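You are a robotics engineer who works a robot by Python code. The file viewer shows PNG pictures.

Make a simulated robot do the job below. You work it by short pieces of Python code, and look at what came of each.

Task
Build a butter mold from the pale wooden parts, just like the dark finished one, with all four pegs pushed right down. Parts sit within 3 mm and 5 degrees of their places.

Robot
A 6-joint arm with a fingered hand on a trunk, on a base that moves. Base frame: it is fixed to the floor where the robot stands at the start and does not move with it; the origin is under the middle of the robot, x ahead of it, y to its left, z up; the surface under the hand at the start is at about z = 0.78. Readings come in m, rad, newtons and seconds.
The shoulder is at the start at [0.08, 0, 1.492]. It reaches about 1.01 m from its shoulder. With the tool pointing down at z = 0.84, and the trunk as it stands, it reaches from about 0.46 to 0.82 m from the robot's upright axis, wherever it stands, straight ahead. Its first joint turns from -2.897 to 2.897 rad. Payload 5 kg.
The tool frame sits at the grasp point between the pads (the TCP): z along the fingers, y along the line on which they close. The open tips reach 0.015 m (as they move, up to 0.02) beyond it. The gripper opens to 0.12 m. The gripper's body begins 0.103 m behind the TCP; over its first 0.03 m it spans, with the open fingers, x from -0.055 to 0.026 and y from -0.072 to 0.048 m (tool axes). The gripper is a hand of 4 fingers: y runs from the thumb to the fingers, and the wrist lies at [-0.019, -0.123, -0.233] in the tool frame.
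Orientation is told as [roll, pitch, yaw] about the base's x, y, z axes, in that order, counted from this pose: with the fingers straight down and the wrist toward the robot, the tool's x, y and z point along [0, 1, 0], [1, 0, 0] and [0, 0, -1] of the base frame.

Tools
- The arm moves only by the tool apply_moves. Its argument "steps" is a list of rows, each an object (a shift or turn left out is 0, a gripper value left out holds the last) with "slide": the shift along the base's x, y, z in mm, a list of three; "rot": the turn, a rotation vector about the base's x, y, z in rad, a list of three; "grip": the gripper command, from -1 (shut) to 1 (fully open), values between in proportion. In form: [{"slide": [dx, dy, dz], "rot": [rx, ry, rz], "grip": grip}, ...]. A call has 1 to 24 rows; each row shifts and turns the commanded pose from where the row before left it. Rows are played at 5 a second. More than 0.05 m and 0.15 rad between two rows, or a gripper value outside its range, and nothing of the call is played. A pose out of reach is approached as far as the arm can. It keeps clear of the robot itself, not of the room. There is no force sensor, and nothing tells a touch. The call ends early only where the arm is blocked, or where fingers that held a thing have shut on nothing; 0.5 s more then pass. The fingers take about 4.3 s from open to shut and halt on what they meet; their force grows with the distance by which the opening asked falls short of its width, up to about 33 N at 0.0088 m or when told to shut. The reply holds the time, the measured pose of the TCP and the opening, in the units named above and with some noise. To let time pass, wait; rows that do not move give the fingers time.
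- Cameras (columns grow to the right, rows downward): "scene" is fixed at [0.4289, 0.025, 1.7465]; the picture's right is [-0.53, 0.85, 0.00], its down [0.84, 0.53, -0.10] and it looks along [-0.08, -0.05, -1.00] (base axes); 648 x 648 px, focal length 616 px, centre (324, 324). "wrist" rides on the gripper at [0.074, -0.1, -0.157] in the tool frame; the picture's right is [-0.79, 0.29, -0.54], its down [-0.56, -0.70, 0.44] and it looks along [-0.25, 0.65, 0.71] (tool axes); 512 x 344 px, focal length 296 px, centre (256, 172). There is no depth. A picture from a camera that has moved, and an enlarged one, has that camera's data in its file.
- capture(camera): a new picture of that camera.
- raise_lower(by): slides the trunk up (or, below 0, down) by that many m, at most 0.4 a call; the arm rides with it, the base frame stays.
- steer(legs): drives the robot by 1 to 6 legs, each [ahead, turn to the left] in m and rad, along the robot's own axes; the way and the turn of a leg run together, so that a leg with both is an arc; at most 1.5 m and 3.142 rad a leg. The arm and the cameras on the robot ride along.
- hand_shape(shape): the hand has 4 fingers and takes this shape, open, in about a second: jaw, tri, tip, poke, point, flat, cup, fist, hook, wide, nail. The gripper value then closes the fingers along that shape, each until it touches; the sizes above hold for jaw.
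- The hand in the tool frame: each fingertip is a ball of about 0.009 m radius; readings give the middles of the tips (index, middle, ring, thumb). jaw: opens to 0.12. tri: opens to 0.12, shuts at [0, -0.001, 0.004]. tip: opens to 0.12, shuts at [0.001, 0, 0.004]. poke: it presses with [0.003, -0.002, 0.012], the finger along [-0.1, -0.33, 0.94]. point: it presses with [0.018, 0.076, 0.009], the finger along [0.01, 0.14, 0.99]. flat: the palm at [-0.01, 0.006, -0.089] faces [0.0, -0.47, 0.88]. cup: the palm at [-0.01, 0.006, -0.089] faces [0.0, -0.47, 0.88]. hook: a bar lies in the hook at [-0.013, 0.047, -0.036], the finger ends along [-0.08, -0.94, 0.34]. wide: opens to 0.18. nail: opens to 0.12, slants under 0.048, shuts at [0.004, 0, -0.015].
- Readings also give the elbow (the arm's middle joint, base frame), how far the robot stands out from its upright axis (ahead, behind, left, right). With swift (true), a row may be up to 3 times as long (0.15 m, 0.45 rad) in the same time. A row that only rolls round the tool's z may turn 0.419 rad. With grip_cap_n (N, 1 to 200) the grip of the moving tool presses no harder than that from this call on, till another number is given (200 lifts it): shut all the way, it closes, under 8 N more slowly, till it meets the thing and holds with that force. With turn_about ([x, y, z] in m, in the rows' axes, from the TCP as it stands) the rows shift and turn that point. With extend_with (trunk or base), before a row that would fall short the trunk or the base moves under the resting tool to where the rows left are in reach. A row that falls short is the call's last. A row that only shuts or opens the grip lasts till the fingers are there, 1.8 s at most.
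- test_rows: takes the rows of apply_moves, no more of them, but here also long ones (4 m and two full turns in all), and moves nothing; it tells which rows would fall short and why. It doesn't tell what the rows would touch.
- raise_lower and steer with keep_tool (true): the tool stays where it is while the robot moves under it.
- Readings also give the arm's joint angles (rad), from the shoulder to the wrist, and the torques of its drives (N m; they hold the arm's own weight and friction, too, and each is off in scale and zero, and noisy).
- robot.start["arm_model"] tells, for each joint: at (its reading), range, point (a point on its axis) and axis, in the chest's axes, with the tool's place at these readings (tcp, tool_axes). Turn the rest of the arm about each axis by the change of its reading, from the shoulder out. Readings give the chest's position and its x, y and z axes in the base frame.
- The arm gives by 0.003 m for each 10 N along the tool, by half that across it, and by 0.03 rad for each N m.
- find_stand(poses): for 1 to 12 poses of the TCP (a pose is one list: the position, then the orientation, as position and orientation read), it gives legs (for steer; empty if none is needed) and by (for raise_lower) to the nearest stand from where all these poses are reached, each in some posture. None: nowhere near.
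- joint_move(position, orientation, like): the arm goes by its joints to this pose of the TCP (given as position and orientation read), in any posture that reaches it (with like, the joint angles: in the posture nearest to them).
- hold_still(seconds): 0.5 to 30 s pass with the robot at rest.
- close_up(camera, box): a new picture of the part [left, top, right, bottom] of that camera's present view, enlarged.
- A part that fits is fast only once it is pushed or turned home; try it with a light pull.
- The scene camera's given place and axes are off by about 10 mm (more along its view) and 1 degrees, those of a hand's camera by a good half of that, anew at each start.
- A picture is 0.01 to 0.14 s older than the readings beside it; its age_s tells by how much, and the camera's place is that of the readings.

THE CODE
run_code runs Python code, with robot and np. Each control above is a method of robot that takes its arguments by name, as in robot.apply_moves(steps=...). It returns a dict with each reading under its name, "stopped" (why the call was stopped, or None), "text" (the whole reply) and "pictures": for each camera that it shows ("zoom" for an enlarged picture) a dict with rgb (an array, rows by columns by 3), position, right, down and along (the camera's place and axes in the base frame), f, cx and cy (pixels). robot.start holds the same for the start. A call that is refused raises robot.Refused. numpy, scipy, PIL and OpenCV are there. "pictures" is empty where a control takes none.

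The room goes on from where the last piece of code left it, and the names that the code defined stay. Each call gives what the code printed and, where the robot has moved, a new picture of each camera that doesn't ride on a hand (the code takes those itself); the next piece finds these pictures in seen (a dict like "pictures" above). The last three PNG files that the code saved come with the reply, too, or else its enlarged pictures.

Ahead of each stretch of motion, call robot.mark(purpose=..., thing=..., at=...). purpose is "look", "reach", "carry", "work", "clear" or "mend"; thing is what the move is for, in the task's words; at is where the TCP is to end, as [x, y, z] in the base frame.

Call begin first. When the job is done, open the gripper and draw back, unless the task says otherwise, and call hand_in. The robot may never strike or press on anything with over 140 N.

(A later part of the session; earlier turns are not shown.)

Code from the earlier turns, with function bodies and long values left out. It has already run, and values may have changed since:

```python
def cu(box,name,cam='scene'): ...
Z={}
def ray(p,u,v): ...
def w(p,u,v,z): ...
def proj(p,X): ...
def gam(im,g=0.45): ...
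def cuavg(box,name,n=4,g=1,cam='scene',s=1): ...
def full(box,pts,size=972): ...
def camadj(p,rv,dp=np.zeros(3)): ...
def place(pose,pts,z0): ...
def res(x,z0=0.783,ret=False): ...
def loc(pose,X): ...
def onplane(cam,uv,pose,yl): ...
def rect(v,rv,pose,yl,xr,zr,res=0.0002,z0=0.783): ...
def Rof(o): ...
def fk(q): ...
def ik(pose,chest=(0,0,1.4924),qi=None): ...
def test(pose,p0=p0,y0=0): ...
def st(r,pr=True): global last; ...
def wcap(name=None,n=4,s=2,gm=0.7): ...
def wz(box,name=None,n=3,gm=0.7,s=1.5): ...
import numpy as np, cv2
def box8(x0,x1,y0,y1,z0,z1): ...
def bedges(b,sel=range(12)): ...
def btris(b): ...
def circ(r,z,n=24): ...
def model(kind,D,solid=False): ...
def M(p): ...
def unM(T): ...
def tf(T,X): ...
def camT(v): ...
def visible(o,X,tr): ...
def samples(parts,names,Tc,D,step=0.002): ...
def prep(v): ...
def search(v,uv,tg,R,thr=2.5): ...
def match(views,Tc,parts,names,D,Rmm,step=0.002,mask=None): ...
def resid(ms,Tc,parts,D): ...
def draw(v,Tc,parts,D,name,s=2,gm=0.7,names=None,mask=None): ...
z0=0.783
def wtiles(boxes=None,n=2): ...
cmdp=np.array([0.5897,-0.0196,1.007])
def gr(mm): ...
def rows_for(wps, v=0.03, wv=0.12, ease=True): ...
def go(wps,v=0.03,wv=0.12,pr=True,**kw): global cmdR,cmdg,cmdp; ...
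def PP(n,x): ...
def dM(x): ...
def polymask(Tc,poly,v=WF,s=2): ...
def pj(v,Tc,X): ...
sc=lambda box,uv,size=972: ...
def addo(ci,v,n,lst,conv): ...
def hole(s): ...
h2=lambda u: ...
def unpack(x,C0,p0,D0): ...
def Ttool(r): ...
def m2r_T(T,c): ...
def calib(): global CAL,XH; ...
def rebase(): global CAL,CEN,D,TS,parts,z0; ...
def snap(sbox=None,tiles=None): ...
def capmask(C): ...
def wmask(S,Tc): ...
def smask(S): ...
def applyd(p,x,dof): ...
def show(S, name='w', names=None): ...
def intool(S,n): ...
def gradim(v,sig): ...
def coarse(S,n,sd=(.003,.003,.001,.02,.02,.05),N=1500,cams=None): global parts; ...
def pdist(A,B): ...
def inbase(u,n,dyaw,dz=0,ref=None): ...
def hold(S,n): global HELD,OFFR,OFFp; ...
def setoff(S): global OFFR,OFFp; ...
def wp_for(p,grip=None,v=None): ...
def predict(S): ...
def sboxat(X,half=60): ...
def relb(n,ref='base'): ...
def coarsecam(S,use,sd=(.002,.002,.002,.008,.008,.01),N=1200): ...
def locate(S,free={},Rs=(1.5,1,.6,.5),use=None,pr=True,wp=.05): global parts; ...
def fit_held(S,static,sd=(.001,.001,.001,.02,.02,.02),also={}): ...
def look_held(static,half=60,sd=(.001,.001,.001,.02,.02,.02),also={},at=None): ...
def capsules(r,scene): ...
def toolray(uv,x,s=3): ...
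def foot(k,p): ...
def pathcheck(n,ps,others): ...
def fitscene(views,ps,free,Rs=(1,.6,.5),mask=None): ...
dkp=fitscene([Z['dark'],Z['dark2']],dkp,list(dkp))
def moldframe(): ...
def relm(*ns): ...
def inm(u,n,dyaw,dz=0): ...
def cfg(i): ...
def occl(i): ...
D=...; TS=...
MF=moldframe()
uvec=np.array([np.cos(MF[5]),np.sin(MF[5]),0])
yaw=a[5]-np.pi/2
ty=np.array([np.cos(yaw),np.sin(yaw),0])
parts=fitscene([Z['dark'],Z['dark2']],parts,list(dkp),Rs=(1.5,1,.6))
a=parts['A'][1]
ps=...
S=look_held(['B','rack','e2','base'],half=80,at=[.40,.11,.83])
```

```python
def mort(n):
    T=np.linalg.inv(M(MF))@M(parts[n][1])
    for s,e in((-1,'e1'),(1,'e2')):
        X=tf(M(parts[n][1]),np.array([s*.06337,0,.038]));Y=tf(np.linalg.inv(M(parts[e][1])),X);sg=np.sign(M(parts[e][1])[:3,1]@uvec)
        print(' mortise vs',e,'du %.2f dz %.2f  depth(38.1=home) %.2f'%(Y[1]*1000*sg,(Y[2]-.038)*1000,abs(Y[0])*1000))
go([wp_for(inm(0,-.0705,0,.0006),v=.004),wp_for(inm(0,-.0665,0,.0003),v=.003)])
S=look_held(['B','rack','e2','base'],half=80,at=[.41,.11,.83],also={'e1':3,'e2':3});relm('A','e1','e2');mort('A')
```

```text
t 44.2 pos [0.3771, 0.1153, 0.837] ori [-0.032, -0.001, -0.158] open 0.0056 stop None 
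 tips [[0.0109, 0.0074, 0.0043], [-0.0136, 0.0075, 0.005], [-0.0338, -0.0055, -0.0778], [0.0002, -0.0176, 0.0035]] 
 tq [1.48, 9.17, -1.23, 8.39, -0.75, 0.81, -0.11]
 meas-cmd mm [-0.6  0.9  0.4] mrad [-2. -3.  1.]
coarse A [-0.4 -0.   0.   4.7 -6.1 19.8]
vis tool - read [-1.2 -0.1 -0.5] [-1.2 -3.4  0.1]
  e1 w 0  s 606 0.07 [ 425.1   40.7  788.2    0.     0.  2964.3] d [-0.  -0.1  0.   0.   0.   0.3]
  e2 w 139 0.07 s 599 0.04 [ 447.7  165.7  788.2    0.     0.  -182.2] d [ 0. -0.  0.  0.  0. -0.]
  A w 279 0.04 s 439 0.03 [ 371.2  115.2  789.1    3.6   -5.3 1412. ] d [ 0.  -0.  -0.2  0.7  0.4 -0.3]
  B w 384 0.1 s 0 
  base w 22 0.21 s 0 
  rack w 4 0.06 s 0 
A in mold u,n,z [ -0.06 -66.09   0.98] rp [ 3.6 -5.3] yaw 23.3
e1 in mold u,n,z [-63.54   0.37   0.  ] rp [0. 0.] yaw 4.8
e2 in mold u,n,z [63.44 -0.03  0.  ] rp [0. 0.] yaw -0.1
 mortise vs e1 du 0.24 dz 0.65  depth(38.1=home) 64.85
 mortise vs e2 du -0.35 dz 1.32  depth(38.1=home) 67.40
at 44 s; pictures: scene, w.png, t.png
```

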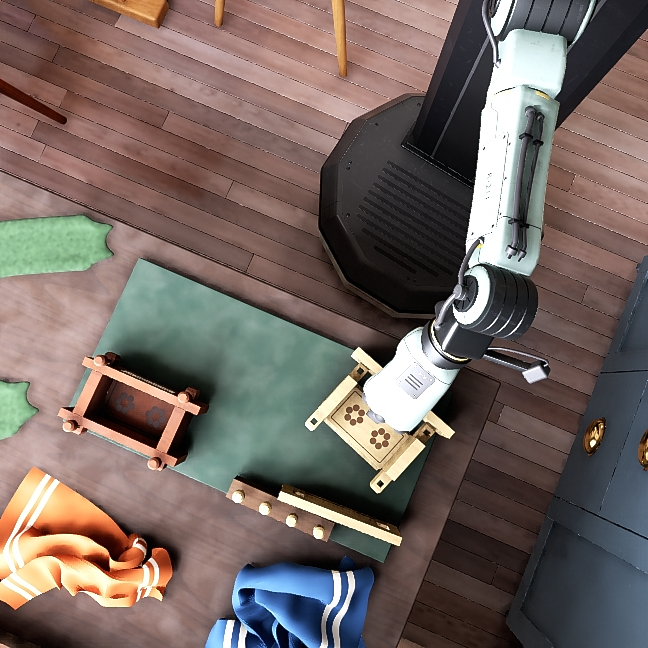

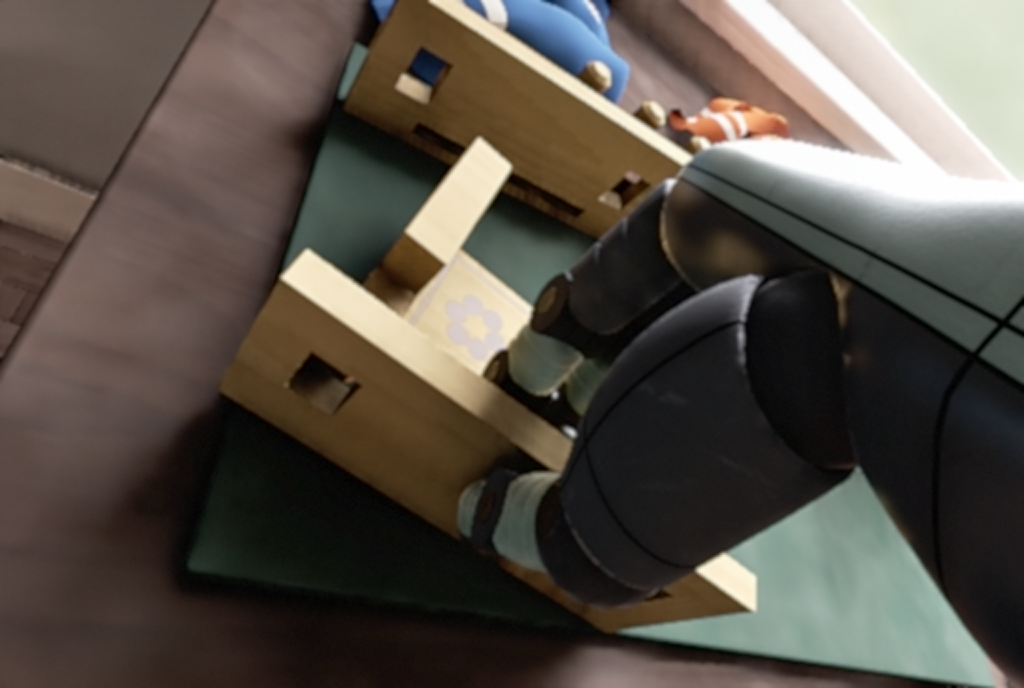

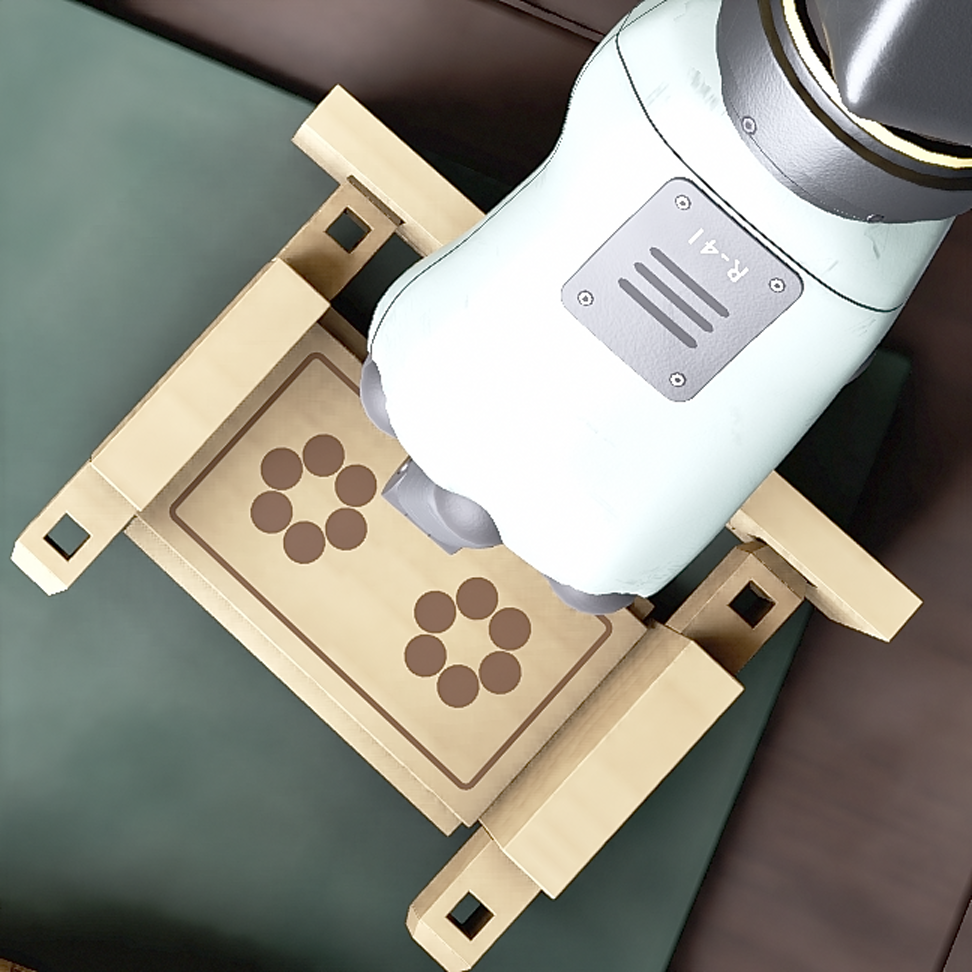

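```python
import copy
keep=dict(parts);Tk=S['Tc'].copy()
for use in(['e2','A'],['B','A'],['e2','B','A']):
    locate(S,{'A':6},use=use,Rs=(.5,.5),pr=False);print(use);relm('A');parts=dict(keep);S['Tc']=Tk.copy()
locate(S,{'A':6,'B':3},Rs=(.5,.5));relm('A');parts=dict(keep);S['Tc']=Tk.copy();S['Tt']=Tk@np.linalg.inv(XH)
v=wz([100,140,220,220],'w2',s=2,gm=.5)
draw(v,S['Tc'],parts,D,'w',gm=.5)
v=wz([170,0,320,100],None);draw(v,S['Tc'],parts,D,'t',gm=.5);
```

```text
['e2', 'A']
A in mold u,n,z [ -0.07 -66.06   1.04] rp [ 3.1 -5.1] yaw 23.3
['B', 'A']
A in mold u,n,z [ -0.05 -66.09   1.05] rp [ 3.7 -5.3] yaw 23.3
['e2', 'B', 'A']
A in mold u,n,z [ -0.08 -66.09   1.06] rp [ 3.6 -5.1] yaw 23.3
vis tool - read [-1.2 -0.  -0.7] [-1.2 -3.  -0.6]
  e2 w 139 0.07 s 0 
  A w 279 0.03 s 439 0.03 [ 371.2  115.2  789.     3.6   -6.  1411.9] d [-0.   0.1 -0.1  0.  -0.7 -0.1]
  B w 384 0.14 s 4 0.32 [ 562.5  131.7  788.2    0.     0.  1782.7] d [-0.3 -0.1  0.   0.   0.  -0.5]
  base w 22 0.06 s 0 
  rack w 3 0.36 s 0 
A in mold u,n,z [ -0.01 -66.11   0.86] rp [ 3.6 -6. ] yaw 23.2
at 44 s; pictures: w2.png, w.png, t.png
```

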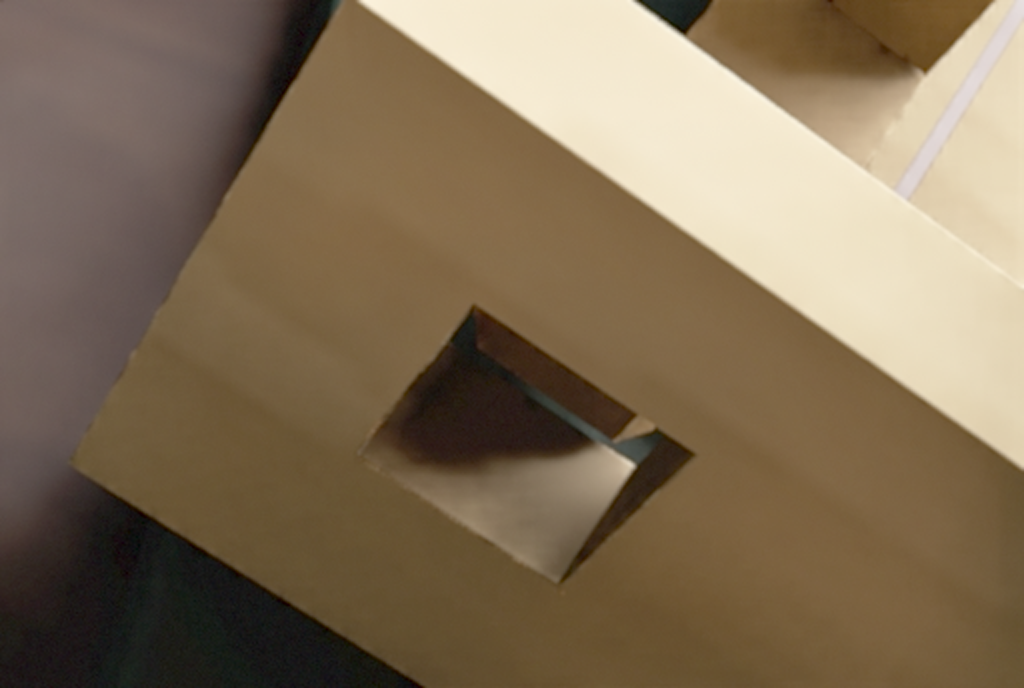

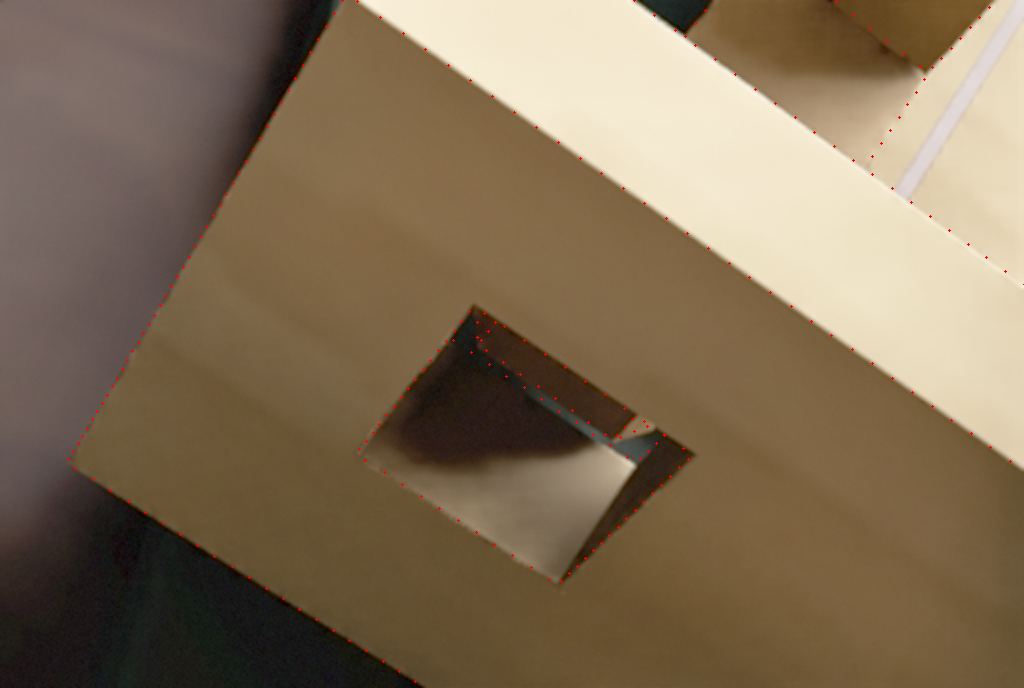

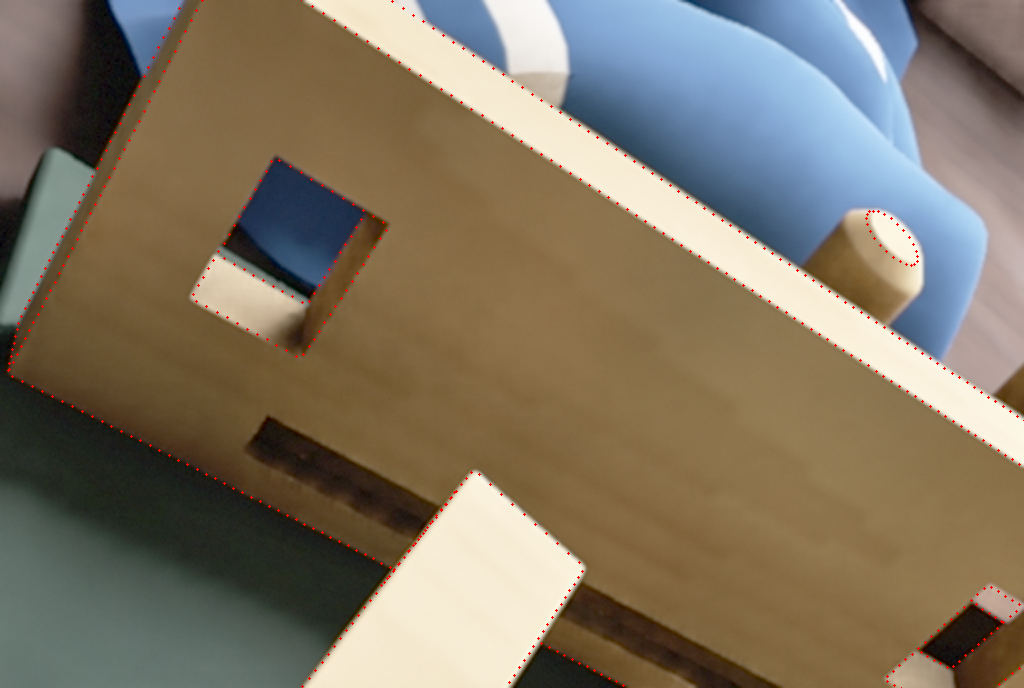

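```python
go([wp_for(inm(0,-.0655,0.002,.0003),v=.003),wp_for(inm(0,-.060,0.002,.0002),v=.002)])
S=look_held(['B','rack','e2','base'],half=80,at=[.41,.11,.83],also={'e1':3,'e2':3});relm('A','e1','e2');mort('A')
```

```text
t 45.4 pos [0.3826, 0.1145, 0.835] ori [-0.035, -0.01, -0.183] open 0.0055 stop None 
 tips [[0.0109, 0.0074, 0.0043], [-0.0136, 0.0075, 0.005], [-0.0338, -0.0055, -0.0778], [0.0002, -0.0176, 0.0035]] 
 tq [1.68, 9.65, -0.52, 8.41, -0.84, 0.68, -0.1]
 meas-cmd mm [-1.   1.  -0.9] mrad [ 0. -8. -3.]
coarse A [-0.2  0.3  0.4 -0.6 -2.2  3.7]
vis tool - read [-0.6 -0.3  0.9] [-3.9  0.5  0.9]
  e1 w 0  s 558 0.07 [ 425.2   40.6  788.2    0.     0.  2967.9] d [ 0.1 -0.1  0.   0.   0.   3.6]
  e2 w 206 0.08 s 503 0.04 [ 447.8  165.5  788.2    0.     0.  -177.8] d [ 0.2 -0.2  0.   0.   0.   4.3]
  A w 266 0.03 s 409 0.02 [ 377.4  113.9  788.5   -0.7    0.2 1390.1] d [-0.1 -0.2  0.1  3.2  1.  -0. ]
  B w 387 0.12 s 0 
  base w 23 0.21 s 0 
  rack w 3 0.11 s 0 
A in mold u,n,z [ -0.18 -59.73   0.4 ] rp [-0.7  0.2] yaw 1.4
e1 in mold u,n,z [-63.65   0.5    0.  ] rp [0. 0.] yaw 8.4
e2 in mold u,n,z [63.27  0.18  0.  ] rp [0. 0.] yaw 4.2
 mortise vs e1 du 0.62 dz 0.41  depth(38.1=home) 60.16
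 mortise vs e2 du 0.18 dz 0.38  depth(38.1=home) 60.02
at 45 s; pictures: scene, w.png, t.png
```

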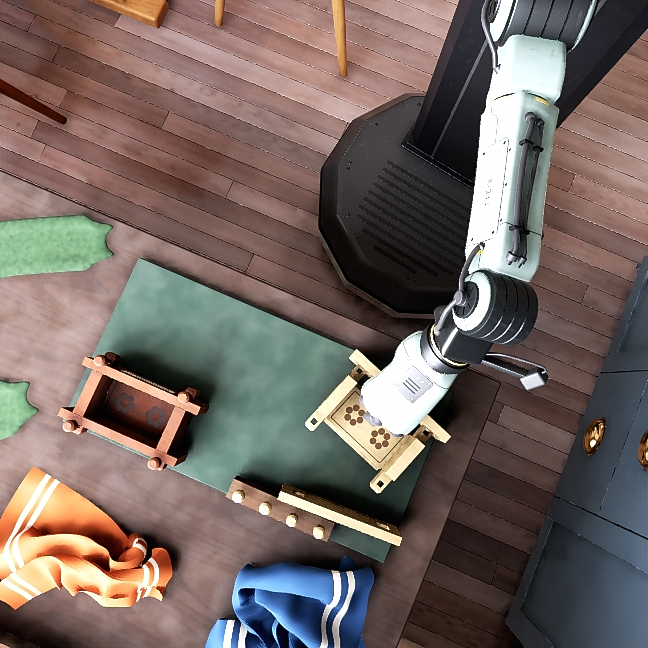

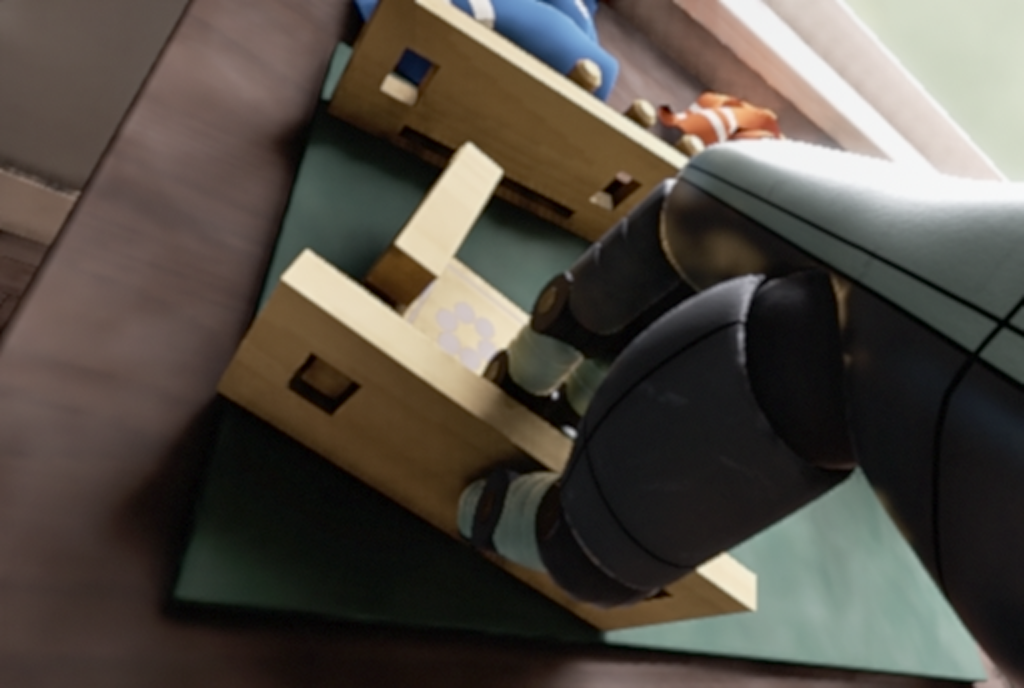

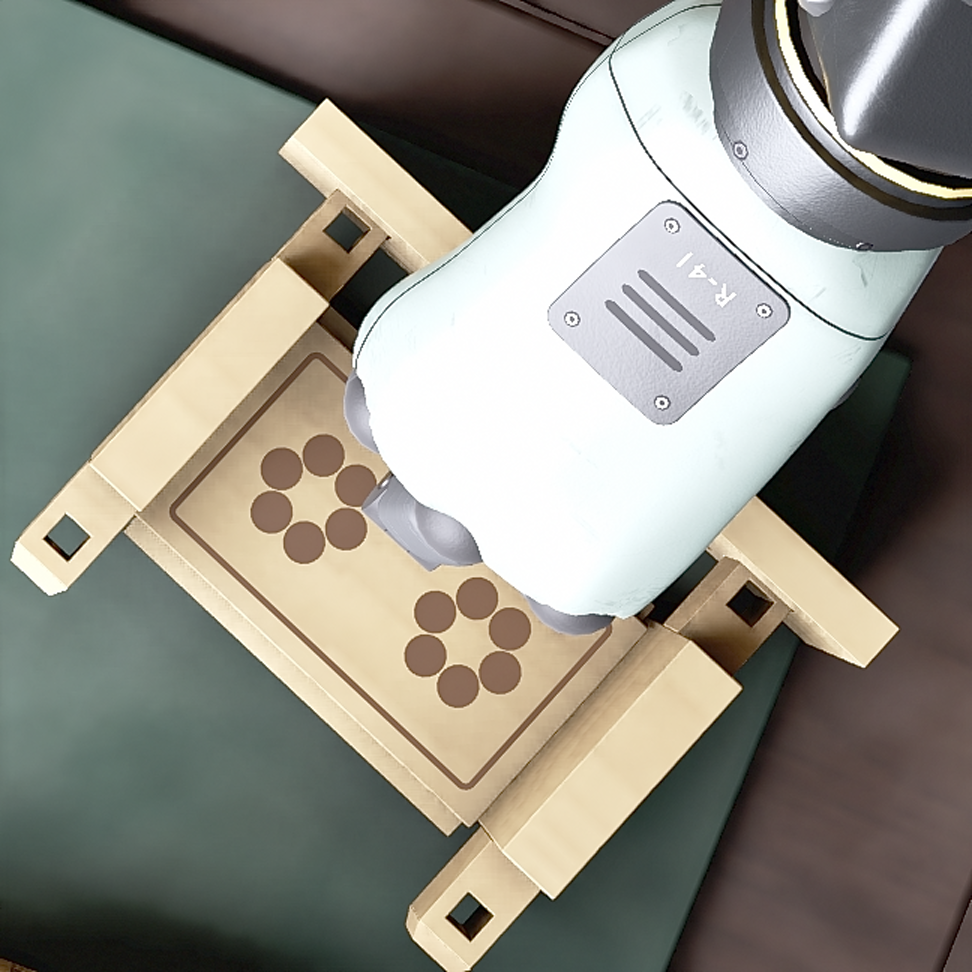

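```python
robot.mark(purpose='work',thing='near side piece',at=wp_for(inm(0,-.0345,0))[0].tolist())
go([wp_for(inm(-.0005,-.056,0.004,.0003),v=.004),wp_for(inm(-.0004,-.0344,0.004,.0003),v=.003)])
for n,u_ in(('e1',-.0636),('e2',.0633)): parts[n]=('end',np.r_[inm(u_,.0035,0)[:5],parts[n][1][5]])
S=snap(sboxat([.43,.105,.83],80));S['Tt']=Ttool(last);predict(S)
for n in('e1','e2'): coarse(S,n,(.002,.0005,.00001,.0001,.0001,.005),cams=[([S['sc']],TS,smask(S))]);parts[n][1][2:5]=[z0,0,0]
fit_held(S,['B','rack','e2'],also={'e1':3,'e2':3,'base':3});relm('A','e1','e2','base');mort('A');show(S)
```

```text
t 47.7 pos [0.4071, 0.1096, 0.8351] ori [-0.035, -0.008, -0.183] open 0.0055 stop None 
 tips [[0.0109, 0.0074, 0.0043], [-0.0136, 0.0075, 0.005], [-0.0338, -0.0055, -0.0778], [-0.0015, -0.0181, 0.0031]] 
 tq [1.47, 10.67, -0.81, 8.44, -0.92, 0.97, 0.0]
 meas-cmd mm [-1.4  0.9 -0.7] mrad [-0. -7. -6.]
coarse e1 [ 0.2 -0.1 -0.   0.  -0.1 -0.4]
coarse e2 [-1.   0.3 -0.  -0.1 -0.2 -1.1]
coarse A [-0.1  0.1  0.1  0.9  0.1  4.9]
vis tool - read [-0.8 -0.1  0.7] [-4.2 -0.6  0.3]
  e1 w 38 0.11 s 530 0.06 [ 428.    40.3  788.2    0.     0.  2965.2] d [ 0.1 -0.   0.   0.   0.  -2.3]
  e2 w 231 0.08 s 529 0.04 [ 450.3  165.3  788.2    0.     0.  -178.7] d [ 0.1 -0.   0.   0.   0.   0.3]
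  A w 223 0.04 s 384 0.02 [ 401.6  109.3  788.6    0.8   -0.8 1394.2] d [ 0.   0.1  0.  -0.2 -1.1 -0.4]
  B w 387 0.09 s 0 
  base w 20 0.15 s 283 0.06 [ 439.2  102.3  788.2    0.     0.  1391.4] d [ 0.1  0.   0.   0.   0.  -0.2]
  rack w 4 0.09 s 0 
A in mold u,n,z [ -0.41 -35.14   0.47] rp [ 0.8 -0.8] yaw 5.5
e1 in mold u,n,z [-63.48   3.31   0.  ] rp [0. 0.] yaw 5.7
e2 in mold u,n,z [63.53  2.63  0.  ] rp [0. 0.] yaw 3.3
base in mold u,n,z [-0.41  3.17  0.  ] rp [0. 0.] yaw 2.7
 mortise vs e1 du -0.11 dz 0.42  depth(38.1=home) 38.07
 mortise vs e2 du -0.47 dz 0.51  depth(38.1=home) 38.08
at 48 s; pictures: scene, w.png, t.png
```

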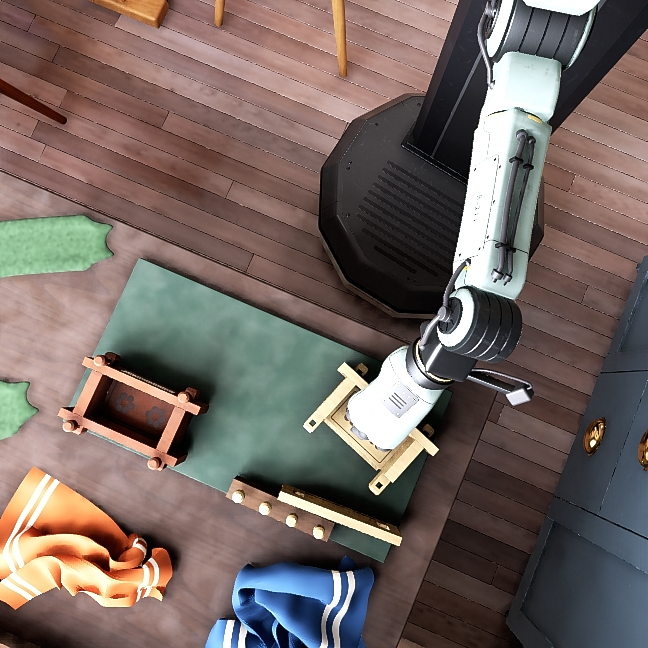

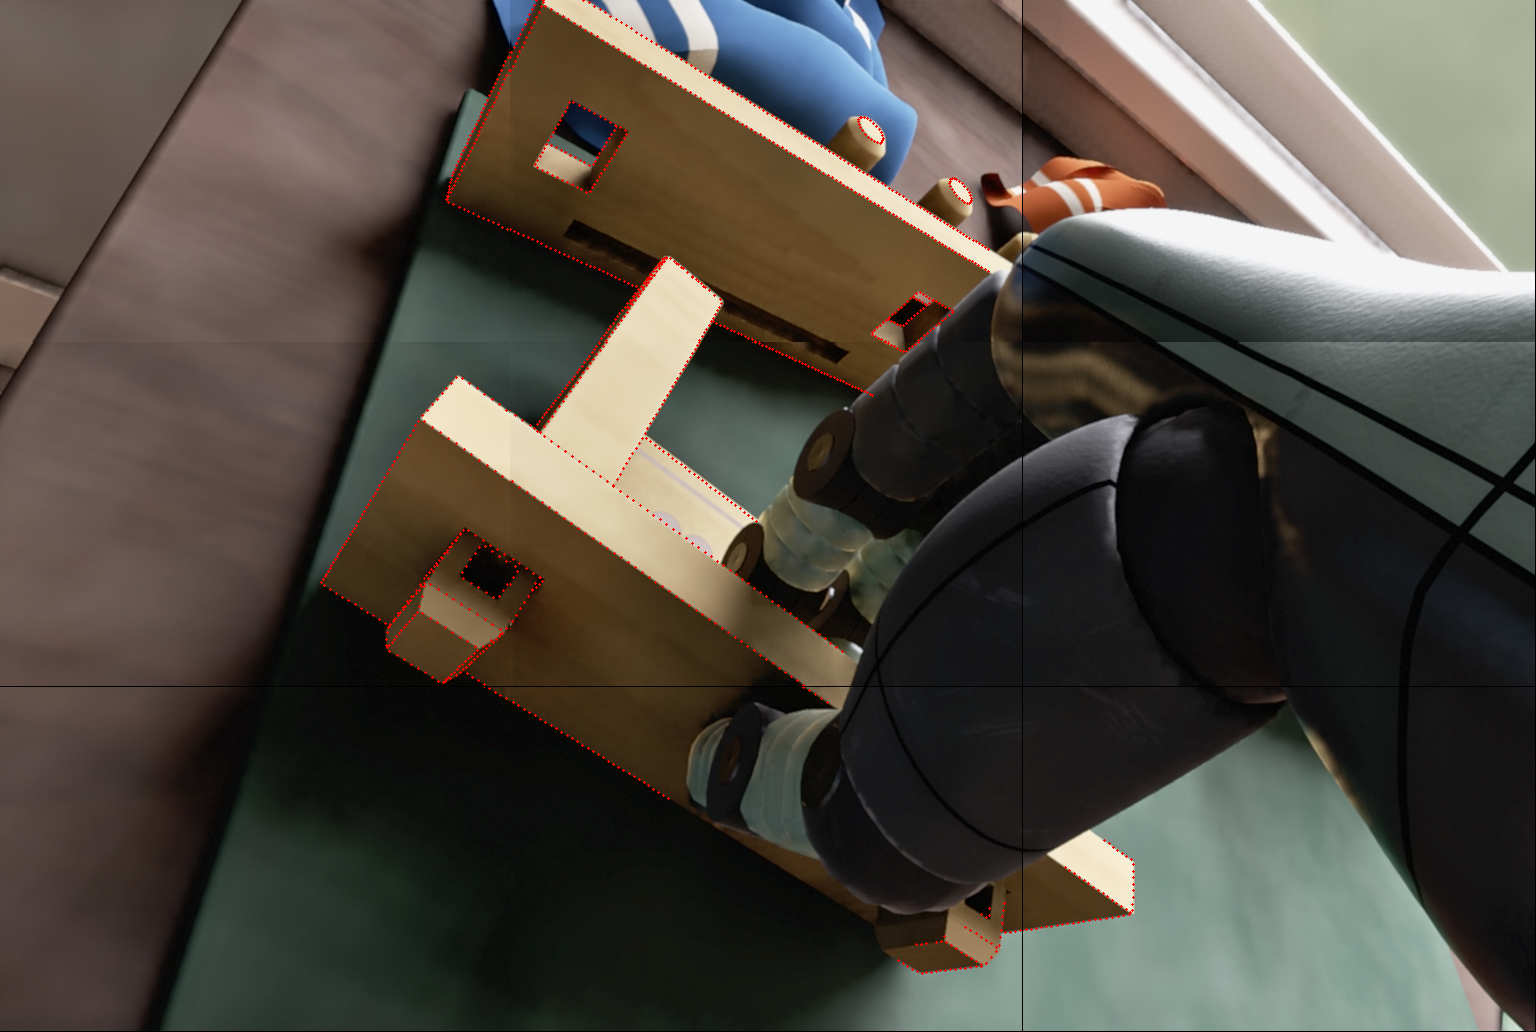

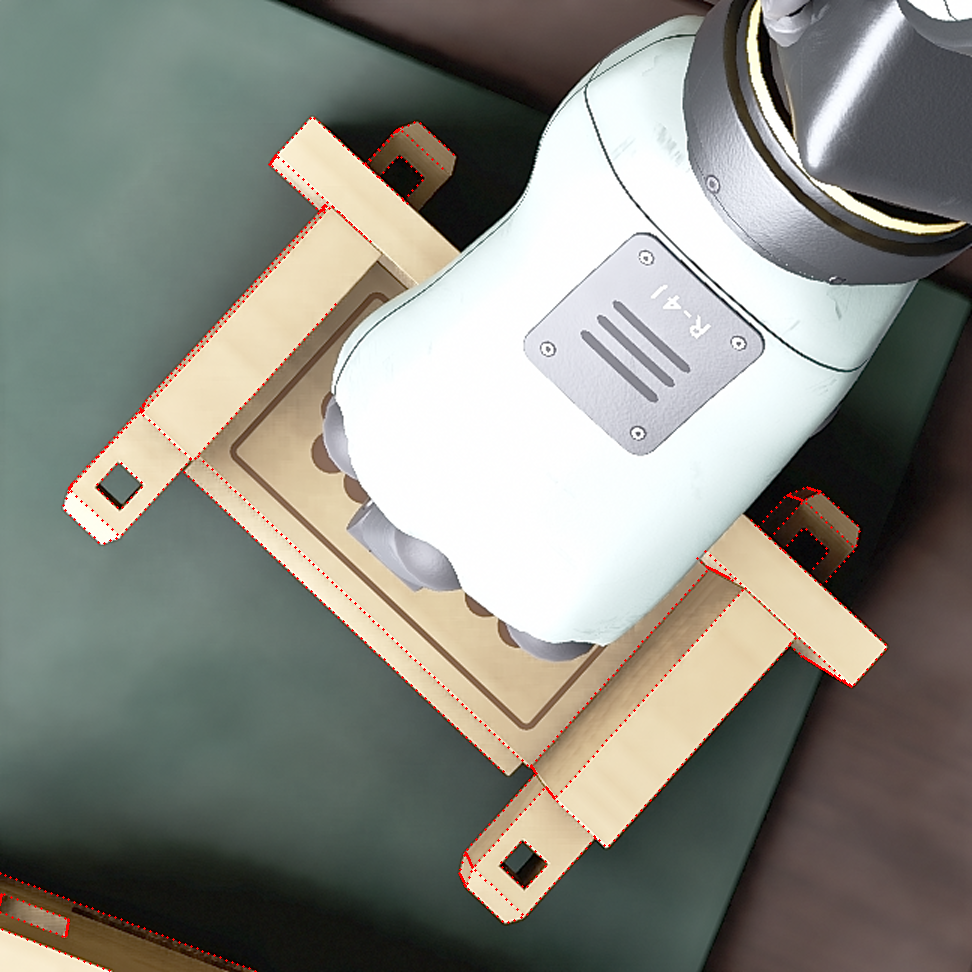

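```python
robot.mark(purpose='clear',thing='near side piece',at=[cmdp[0],cmdp[1],0.885])
go([(None,None,gr(26)),(cmdp+[0,0,.05],None,gr(30),.02)],pr=False)
b=parts['B'][1];yaw=b[5]-np.pi/2;gB=tf(M(b),np.array([.017,-.0015,.058]))
robot.mark(purpose='reach',thing='far side piece',at=gB.tolist())
go([((gB[0]-.012,gB[1]-.003,0.888),(0,0,yaw),None,.025),((gB[0]+.001,gB[1]-.0005,0.877),None,None)])
S=snap(sboxat([.45,.11,.83],85));coarsecam(S,['B','rack']);locate(S,use=['B','rack'],Rs=(.8,.6,.5));intool(S,'B');show(S)
print(tf(np.linalg.inv(M(b)),parts['p4'][1][:3]))
```

```text
meas-cmd mm [-2.2  1.  -0.7] mrad [-0. -9. -6.]
t 51.9 pos [0.5603, 0.15, 0.8774] ori [0.002, 0.0, 0.211] open 0.0292 stop None 
 tips [[0.01, 0.0241, 0.0047], [-0.0114, 0.0247, 0.0046], [-0.0331, -0.0084, -0.0646], [-0.0001, -0.0247, 0.0043]] 
 tq [1.37, 19.19, -0.56, 8.54, -0.18, 0.96, -0.03]
 meas-cmd mm [-1.4  1.8  0.4] mrad [ 2.  0. -1.]
vis tool - read [-0.1  1.  -0.4] [-1.7 -1.3  1.7]
  B w 237 0.04 s 0 
  rack w 74 0.05 s 0 
tips in part frame [[29.3, -25.6, 84.2], [7.9, -26.2, 84.3], [-13.8, 6.9, 153.4], [19.2, 23.2, 84.5]]
[-0.01926983 -0.02797906  0.07175942]
at 52 s; pictures: scene, w.png, t.png
```

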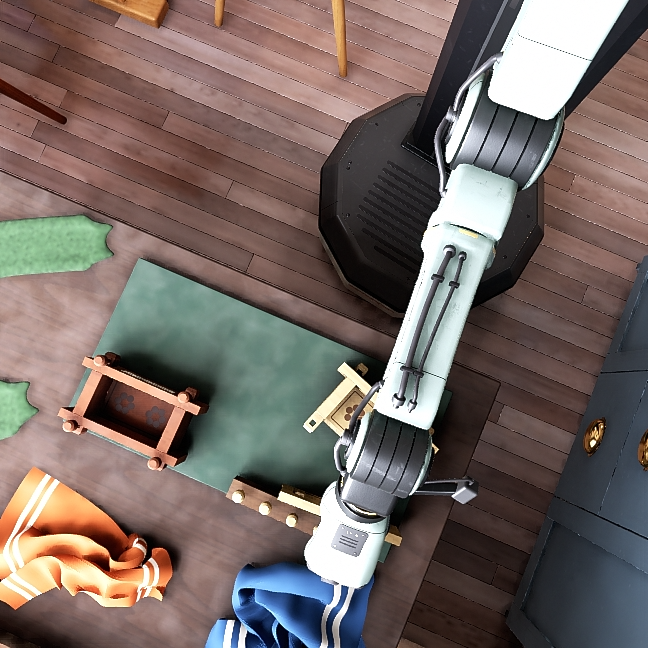

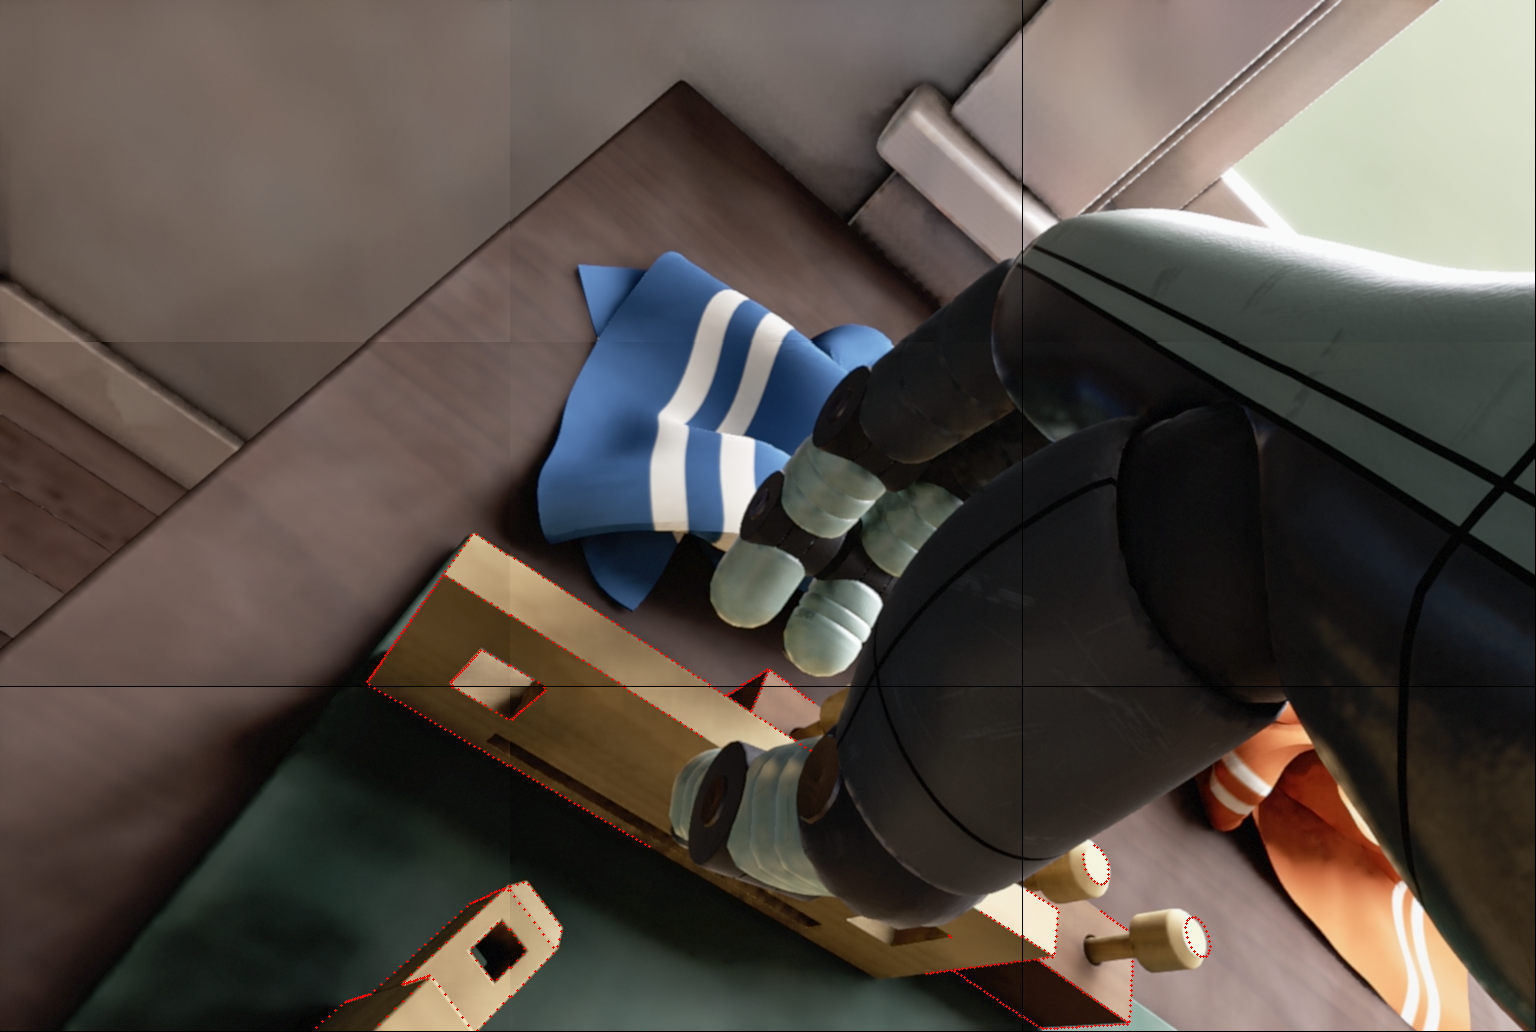

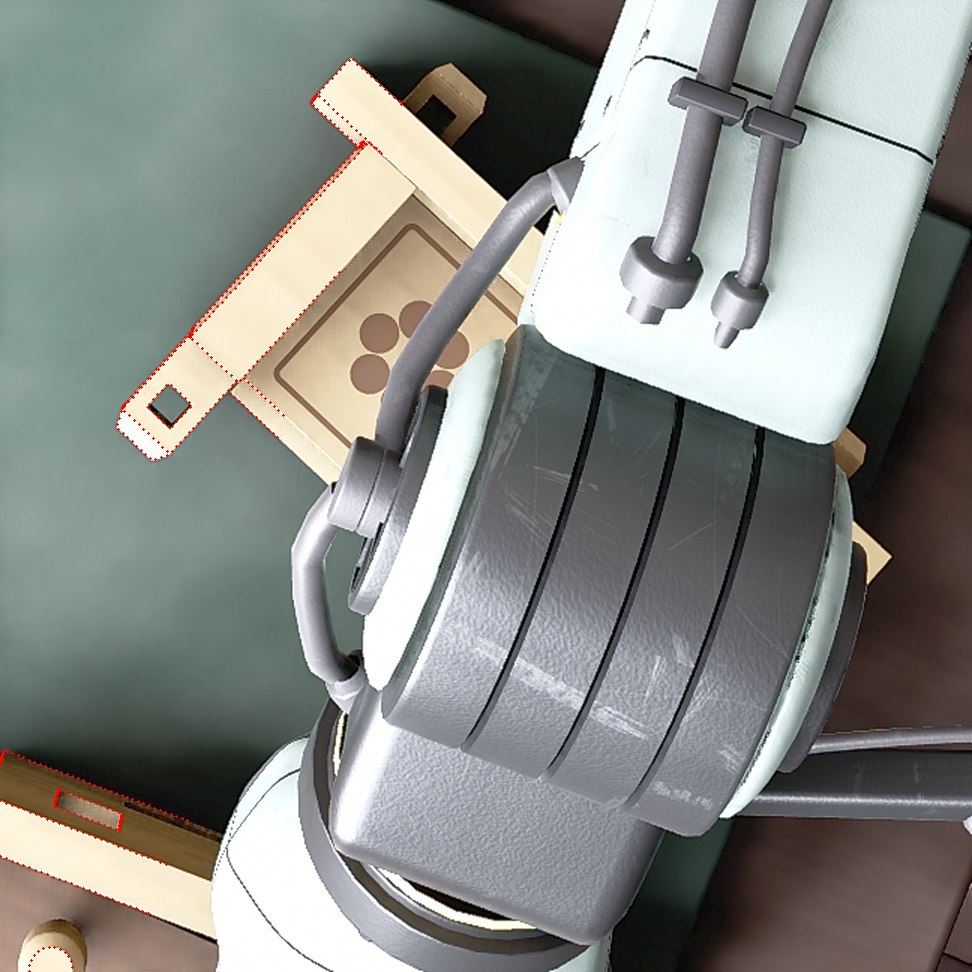

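```python
parts['A'][1][2:5]=[z0,0,0]
bx_=M(b)[:3,0]
go([(cmdp-bx_*.004+[0,0,-.031],None,gr(24),.012),(None,None,-1)],grip_cap_n=16)
S=snap(sboxat([.52,.12,.83],80));coarsecam(S,['rack','e2']);locate(S,use=['rack','e2'],Rs=(.8,.6),pr=False)
coarse(S,'B',(.001,.002,.001,.02,.01,.03));locate(S,{'B':6},Rs=(.7,.5,.5));intool(S,'B');hold(S,'B');show(S)
```

```text
t 53.9 pos [0.5605, 0.1461, 0.8474] ori [0.002, -0.002, 0.211] open 0.0164 stop None 
 tips [[0.0111, 0.0152, 0.0037], [-0.0111, 0.0157, 0.0025], [-0.0324, -0.0071, -0.0747], [0.001, -0.0112, 0.0017]] 
 tq [1.27, 19.2, -1.07, 8.21, -0.09, 0.74, -0.12]
 meas-cmd mm [-2.   1.8  1.4] mrad [ 2. -2. -1.]
coarse B [ 0.2 -2.1  0.5 73.3 -1.7  9.8]
vis tool - read [-1.   0.2 -0.8] [-1.4 -6.2  0.2]
  e2 w 116 0.04 s 0 
  B w 278 0.04 s 474 0.03 [ 562.1  131.6  788.4   66.4    0.5 1792.8] d [ 0.5 -0.2 -0.3 -6.9  2.6 -0.1]
  rack w 71 0.09 s 0 
tips in part frame [[25.8, -12.5, 55.5], [3.6, -12.6, 56.7], [-17.5, 16.0, 132.0], [16.0, 14.1, 55.6]]
at 54 s; pictures: scene, w.png, t.png
```

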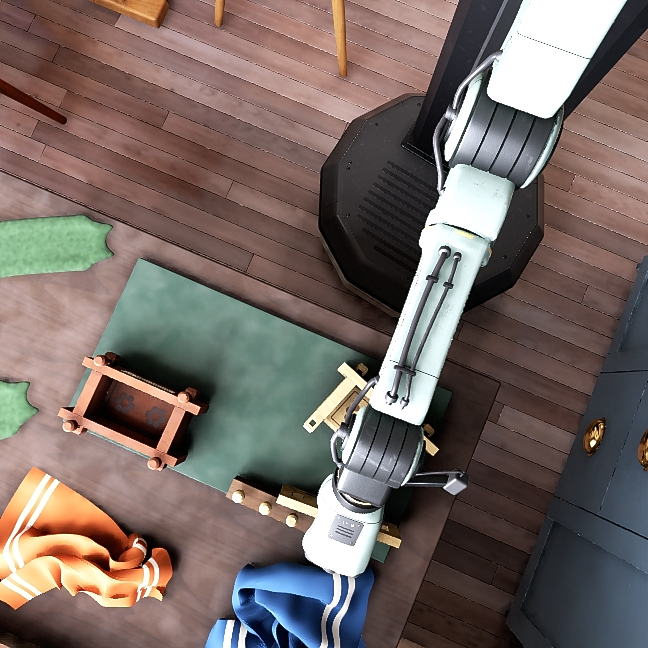

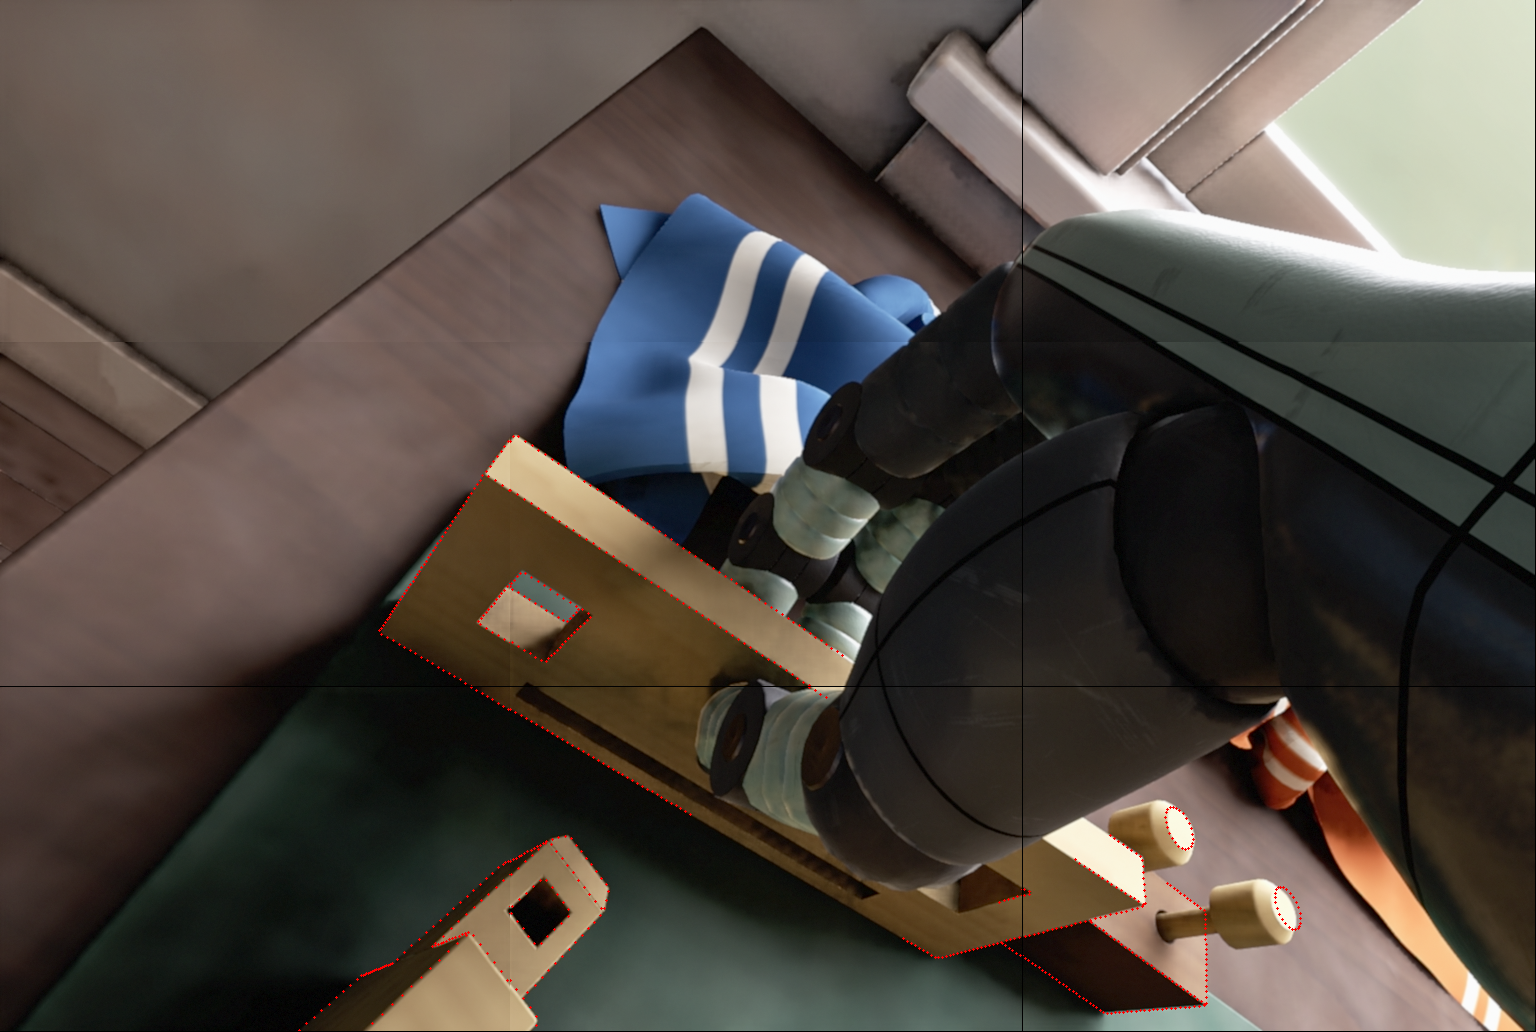

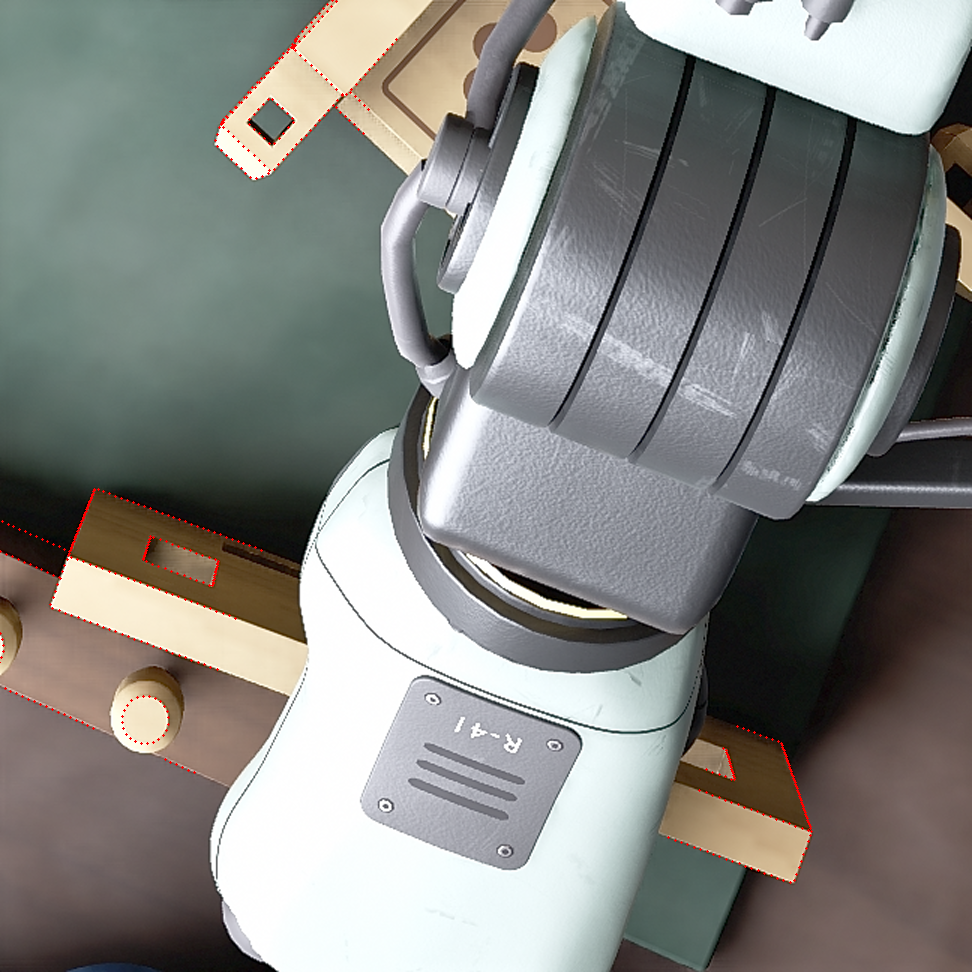

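```python
r=st(robot.hold_still(seconds=0.6))
S=snap(sboxat([.52,.12,.83],80));coarsecam(S,['rack','e2']);locate(S,use=['rack','e2'],Rs=(.8,.6),pr=False)
coarse(S,'B',(.001,.002,.001,.03,.01,.03));locate(S,{'B':6},Rs=(.7,.5,.5));intool(S,'B');hold(S,'B')
```

```text
t 54.5 pos [0.5606, 0.1461, 0.8478] ori [0.002, -0.002, 0.211] open 0.0137 stop None 
 tips [[0.0111, 0.0152, 0.0037], [-0.0113, 0.0153, 0.004], [-0.033, -0.0056, -0.0775], [0.0004, -0.0117, 0.0014]] 
 tq [1.74, 17.99, -1.18, 8.07, -0.12, 0.71, -0.09]
coarse B [0.2 0.2 0.2 4.7 0.6 0. ]
vis tool - read [-1.   0.2 -0.7] [-1.4 -4.8  0.6]
  e2 w 113 0.04 s 0 
  B w 280 0.05 s 474 0.04 [ 562.1  131.6  788.3   64.2    0.5 1793. ] d [ 0.4 -0.1 -0.3 -6.9 -0.7  0.1]
  rack w 73 0.05 s 0 
tips in part frame [[25.9, -12.6, 56.1], [3.5, -12.5, 55.8], [-18.0, 14.3, 135.6], [15.4, 14.5, 56.5]]
at 54 s; pictures: scene, w.png, t.png
```

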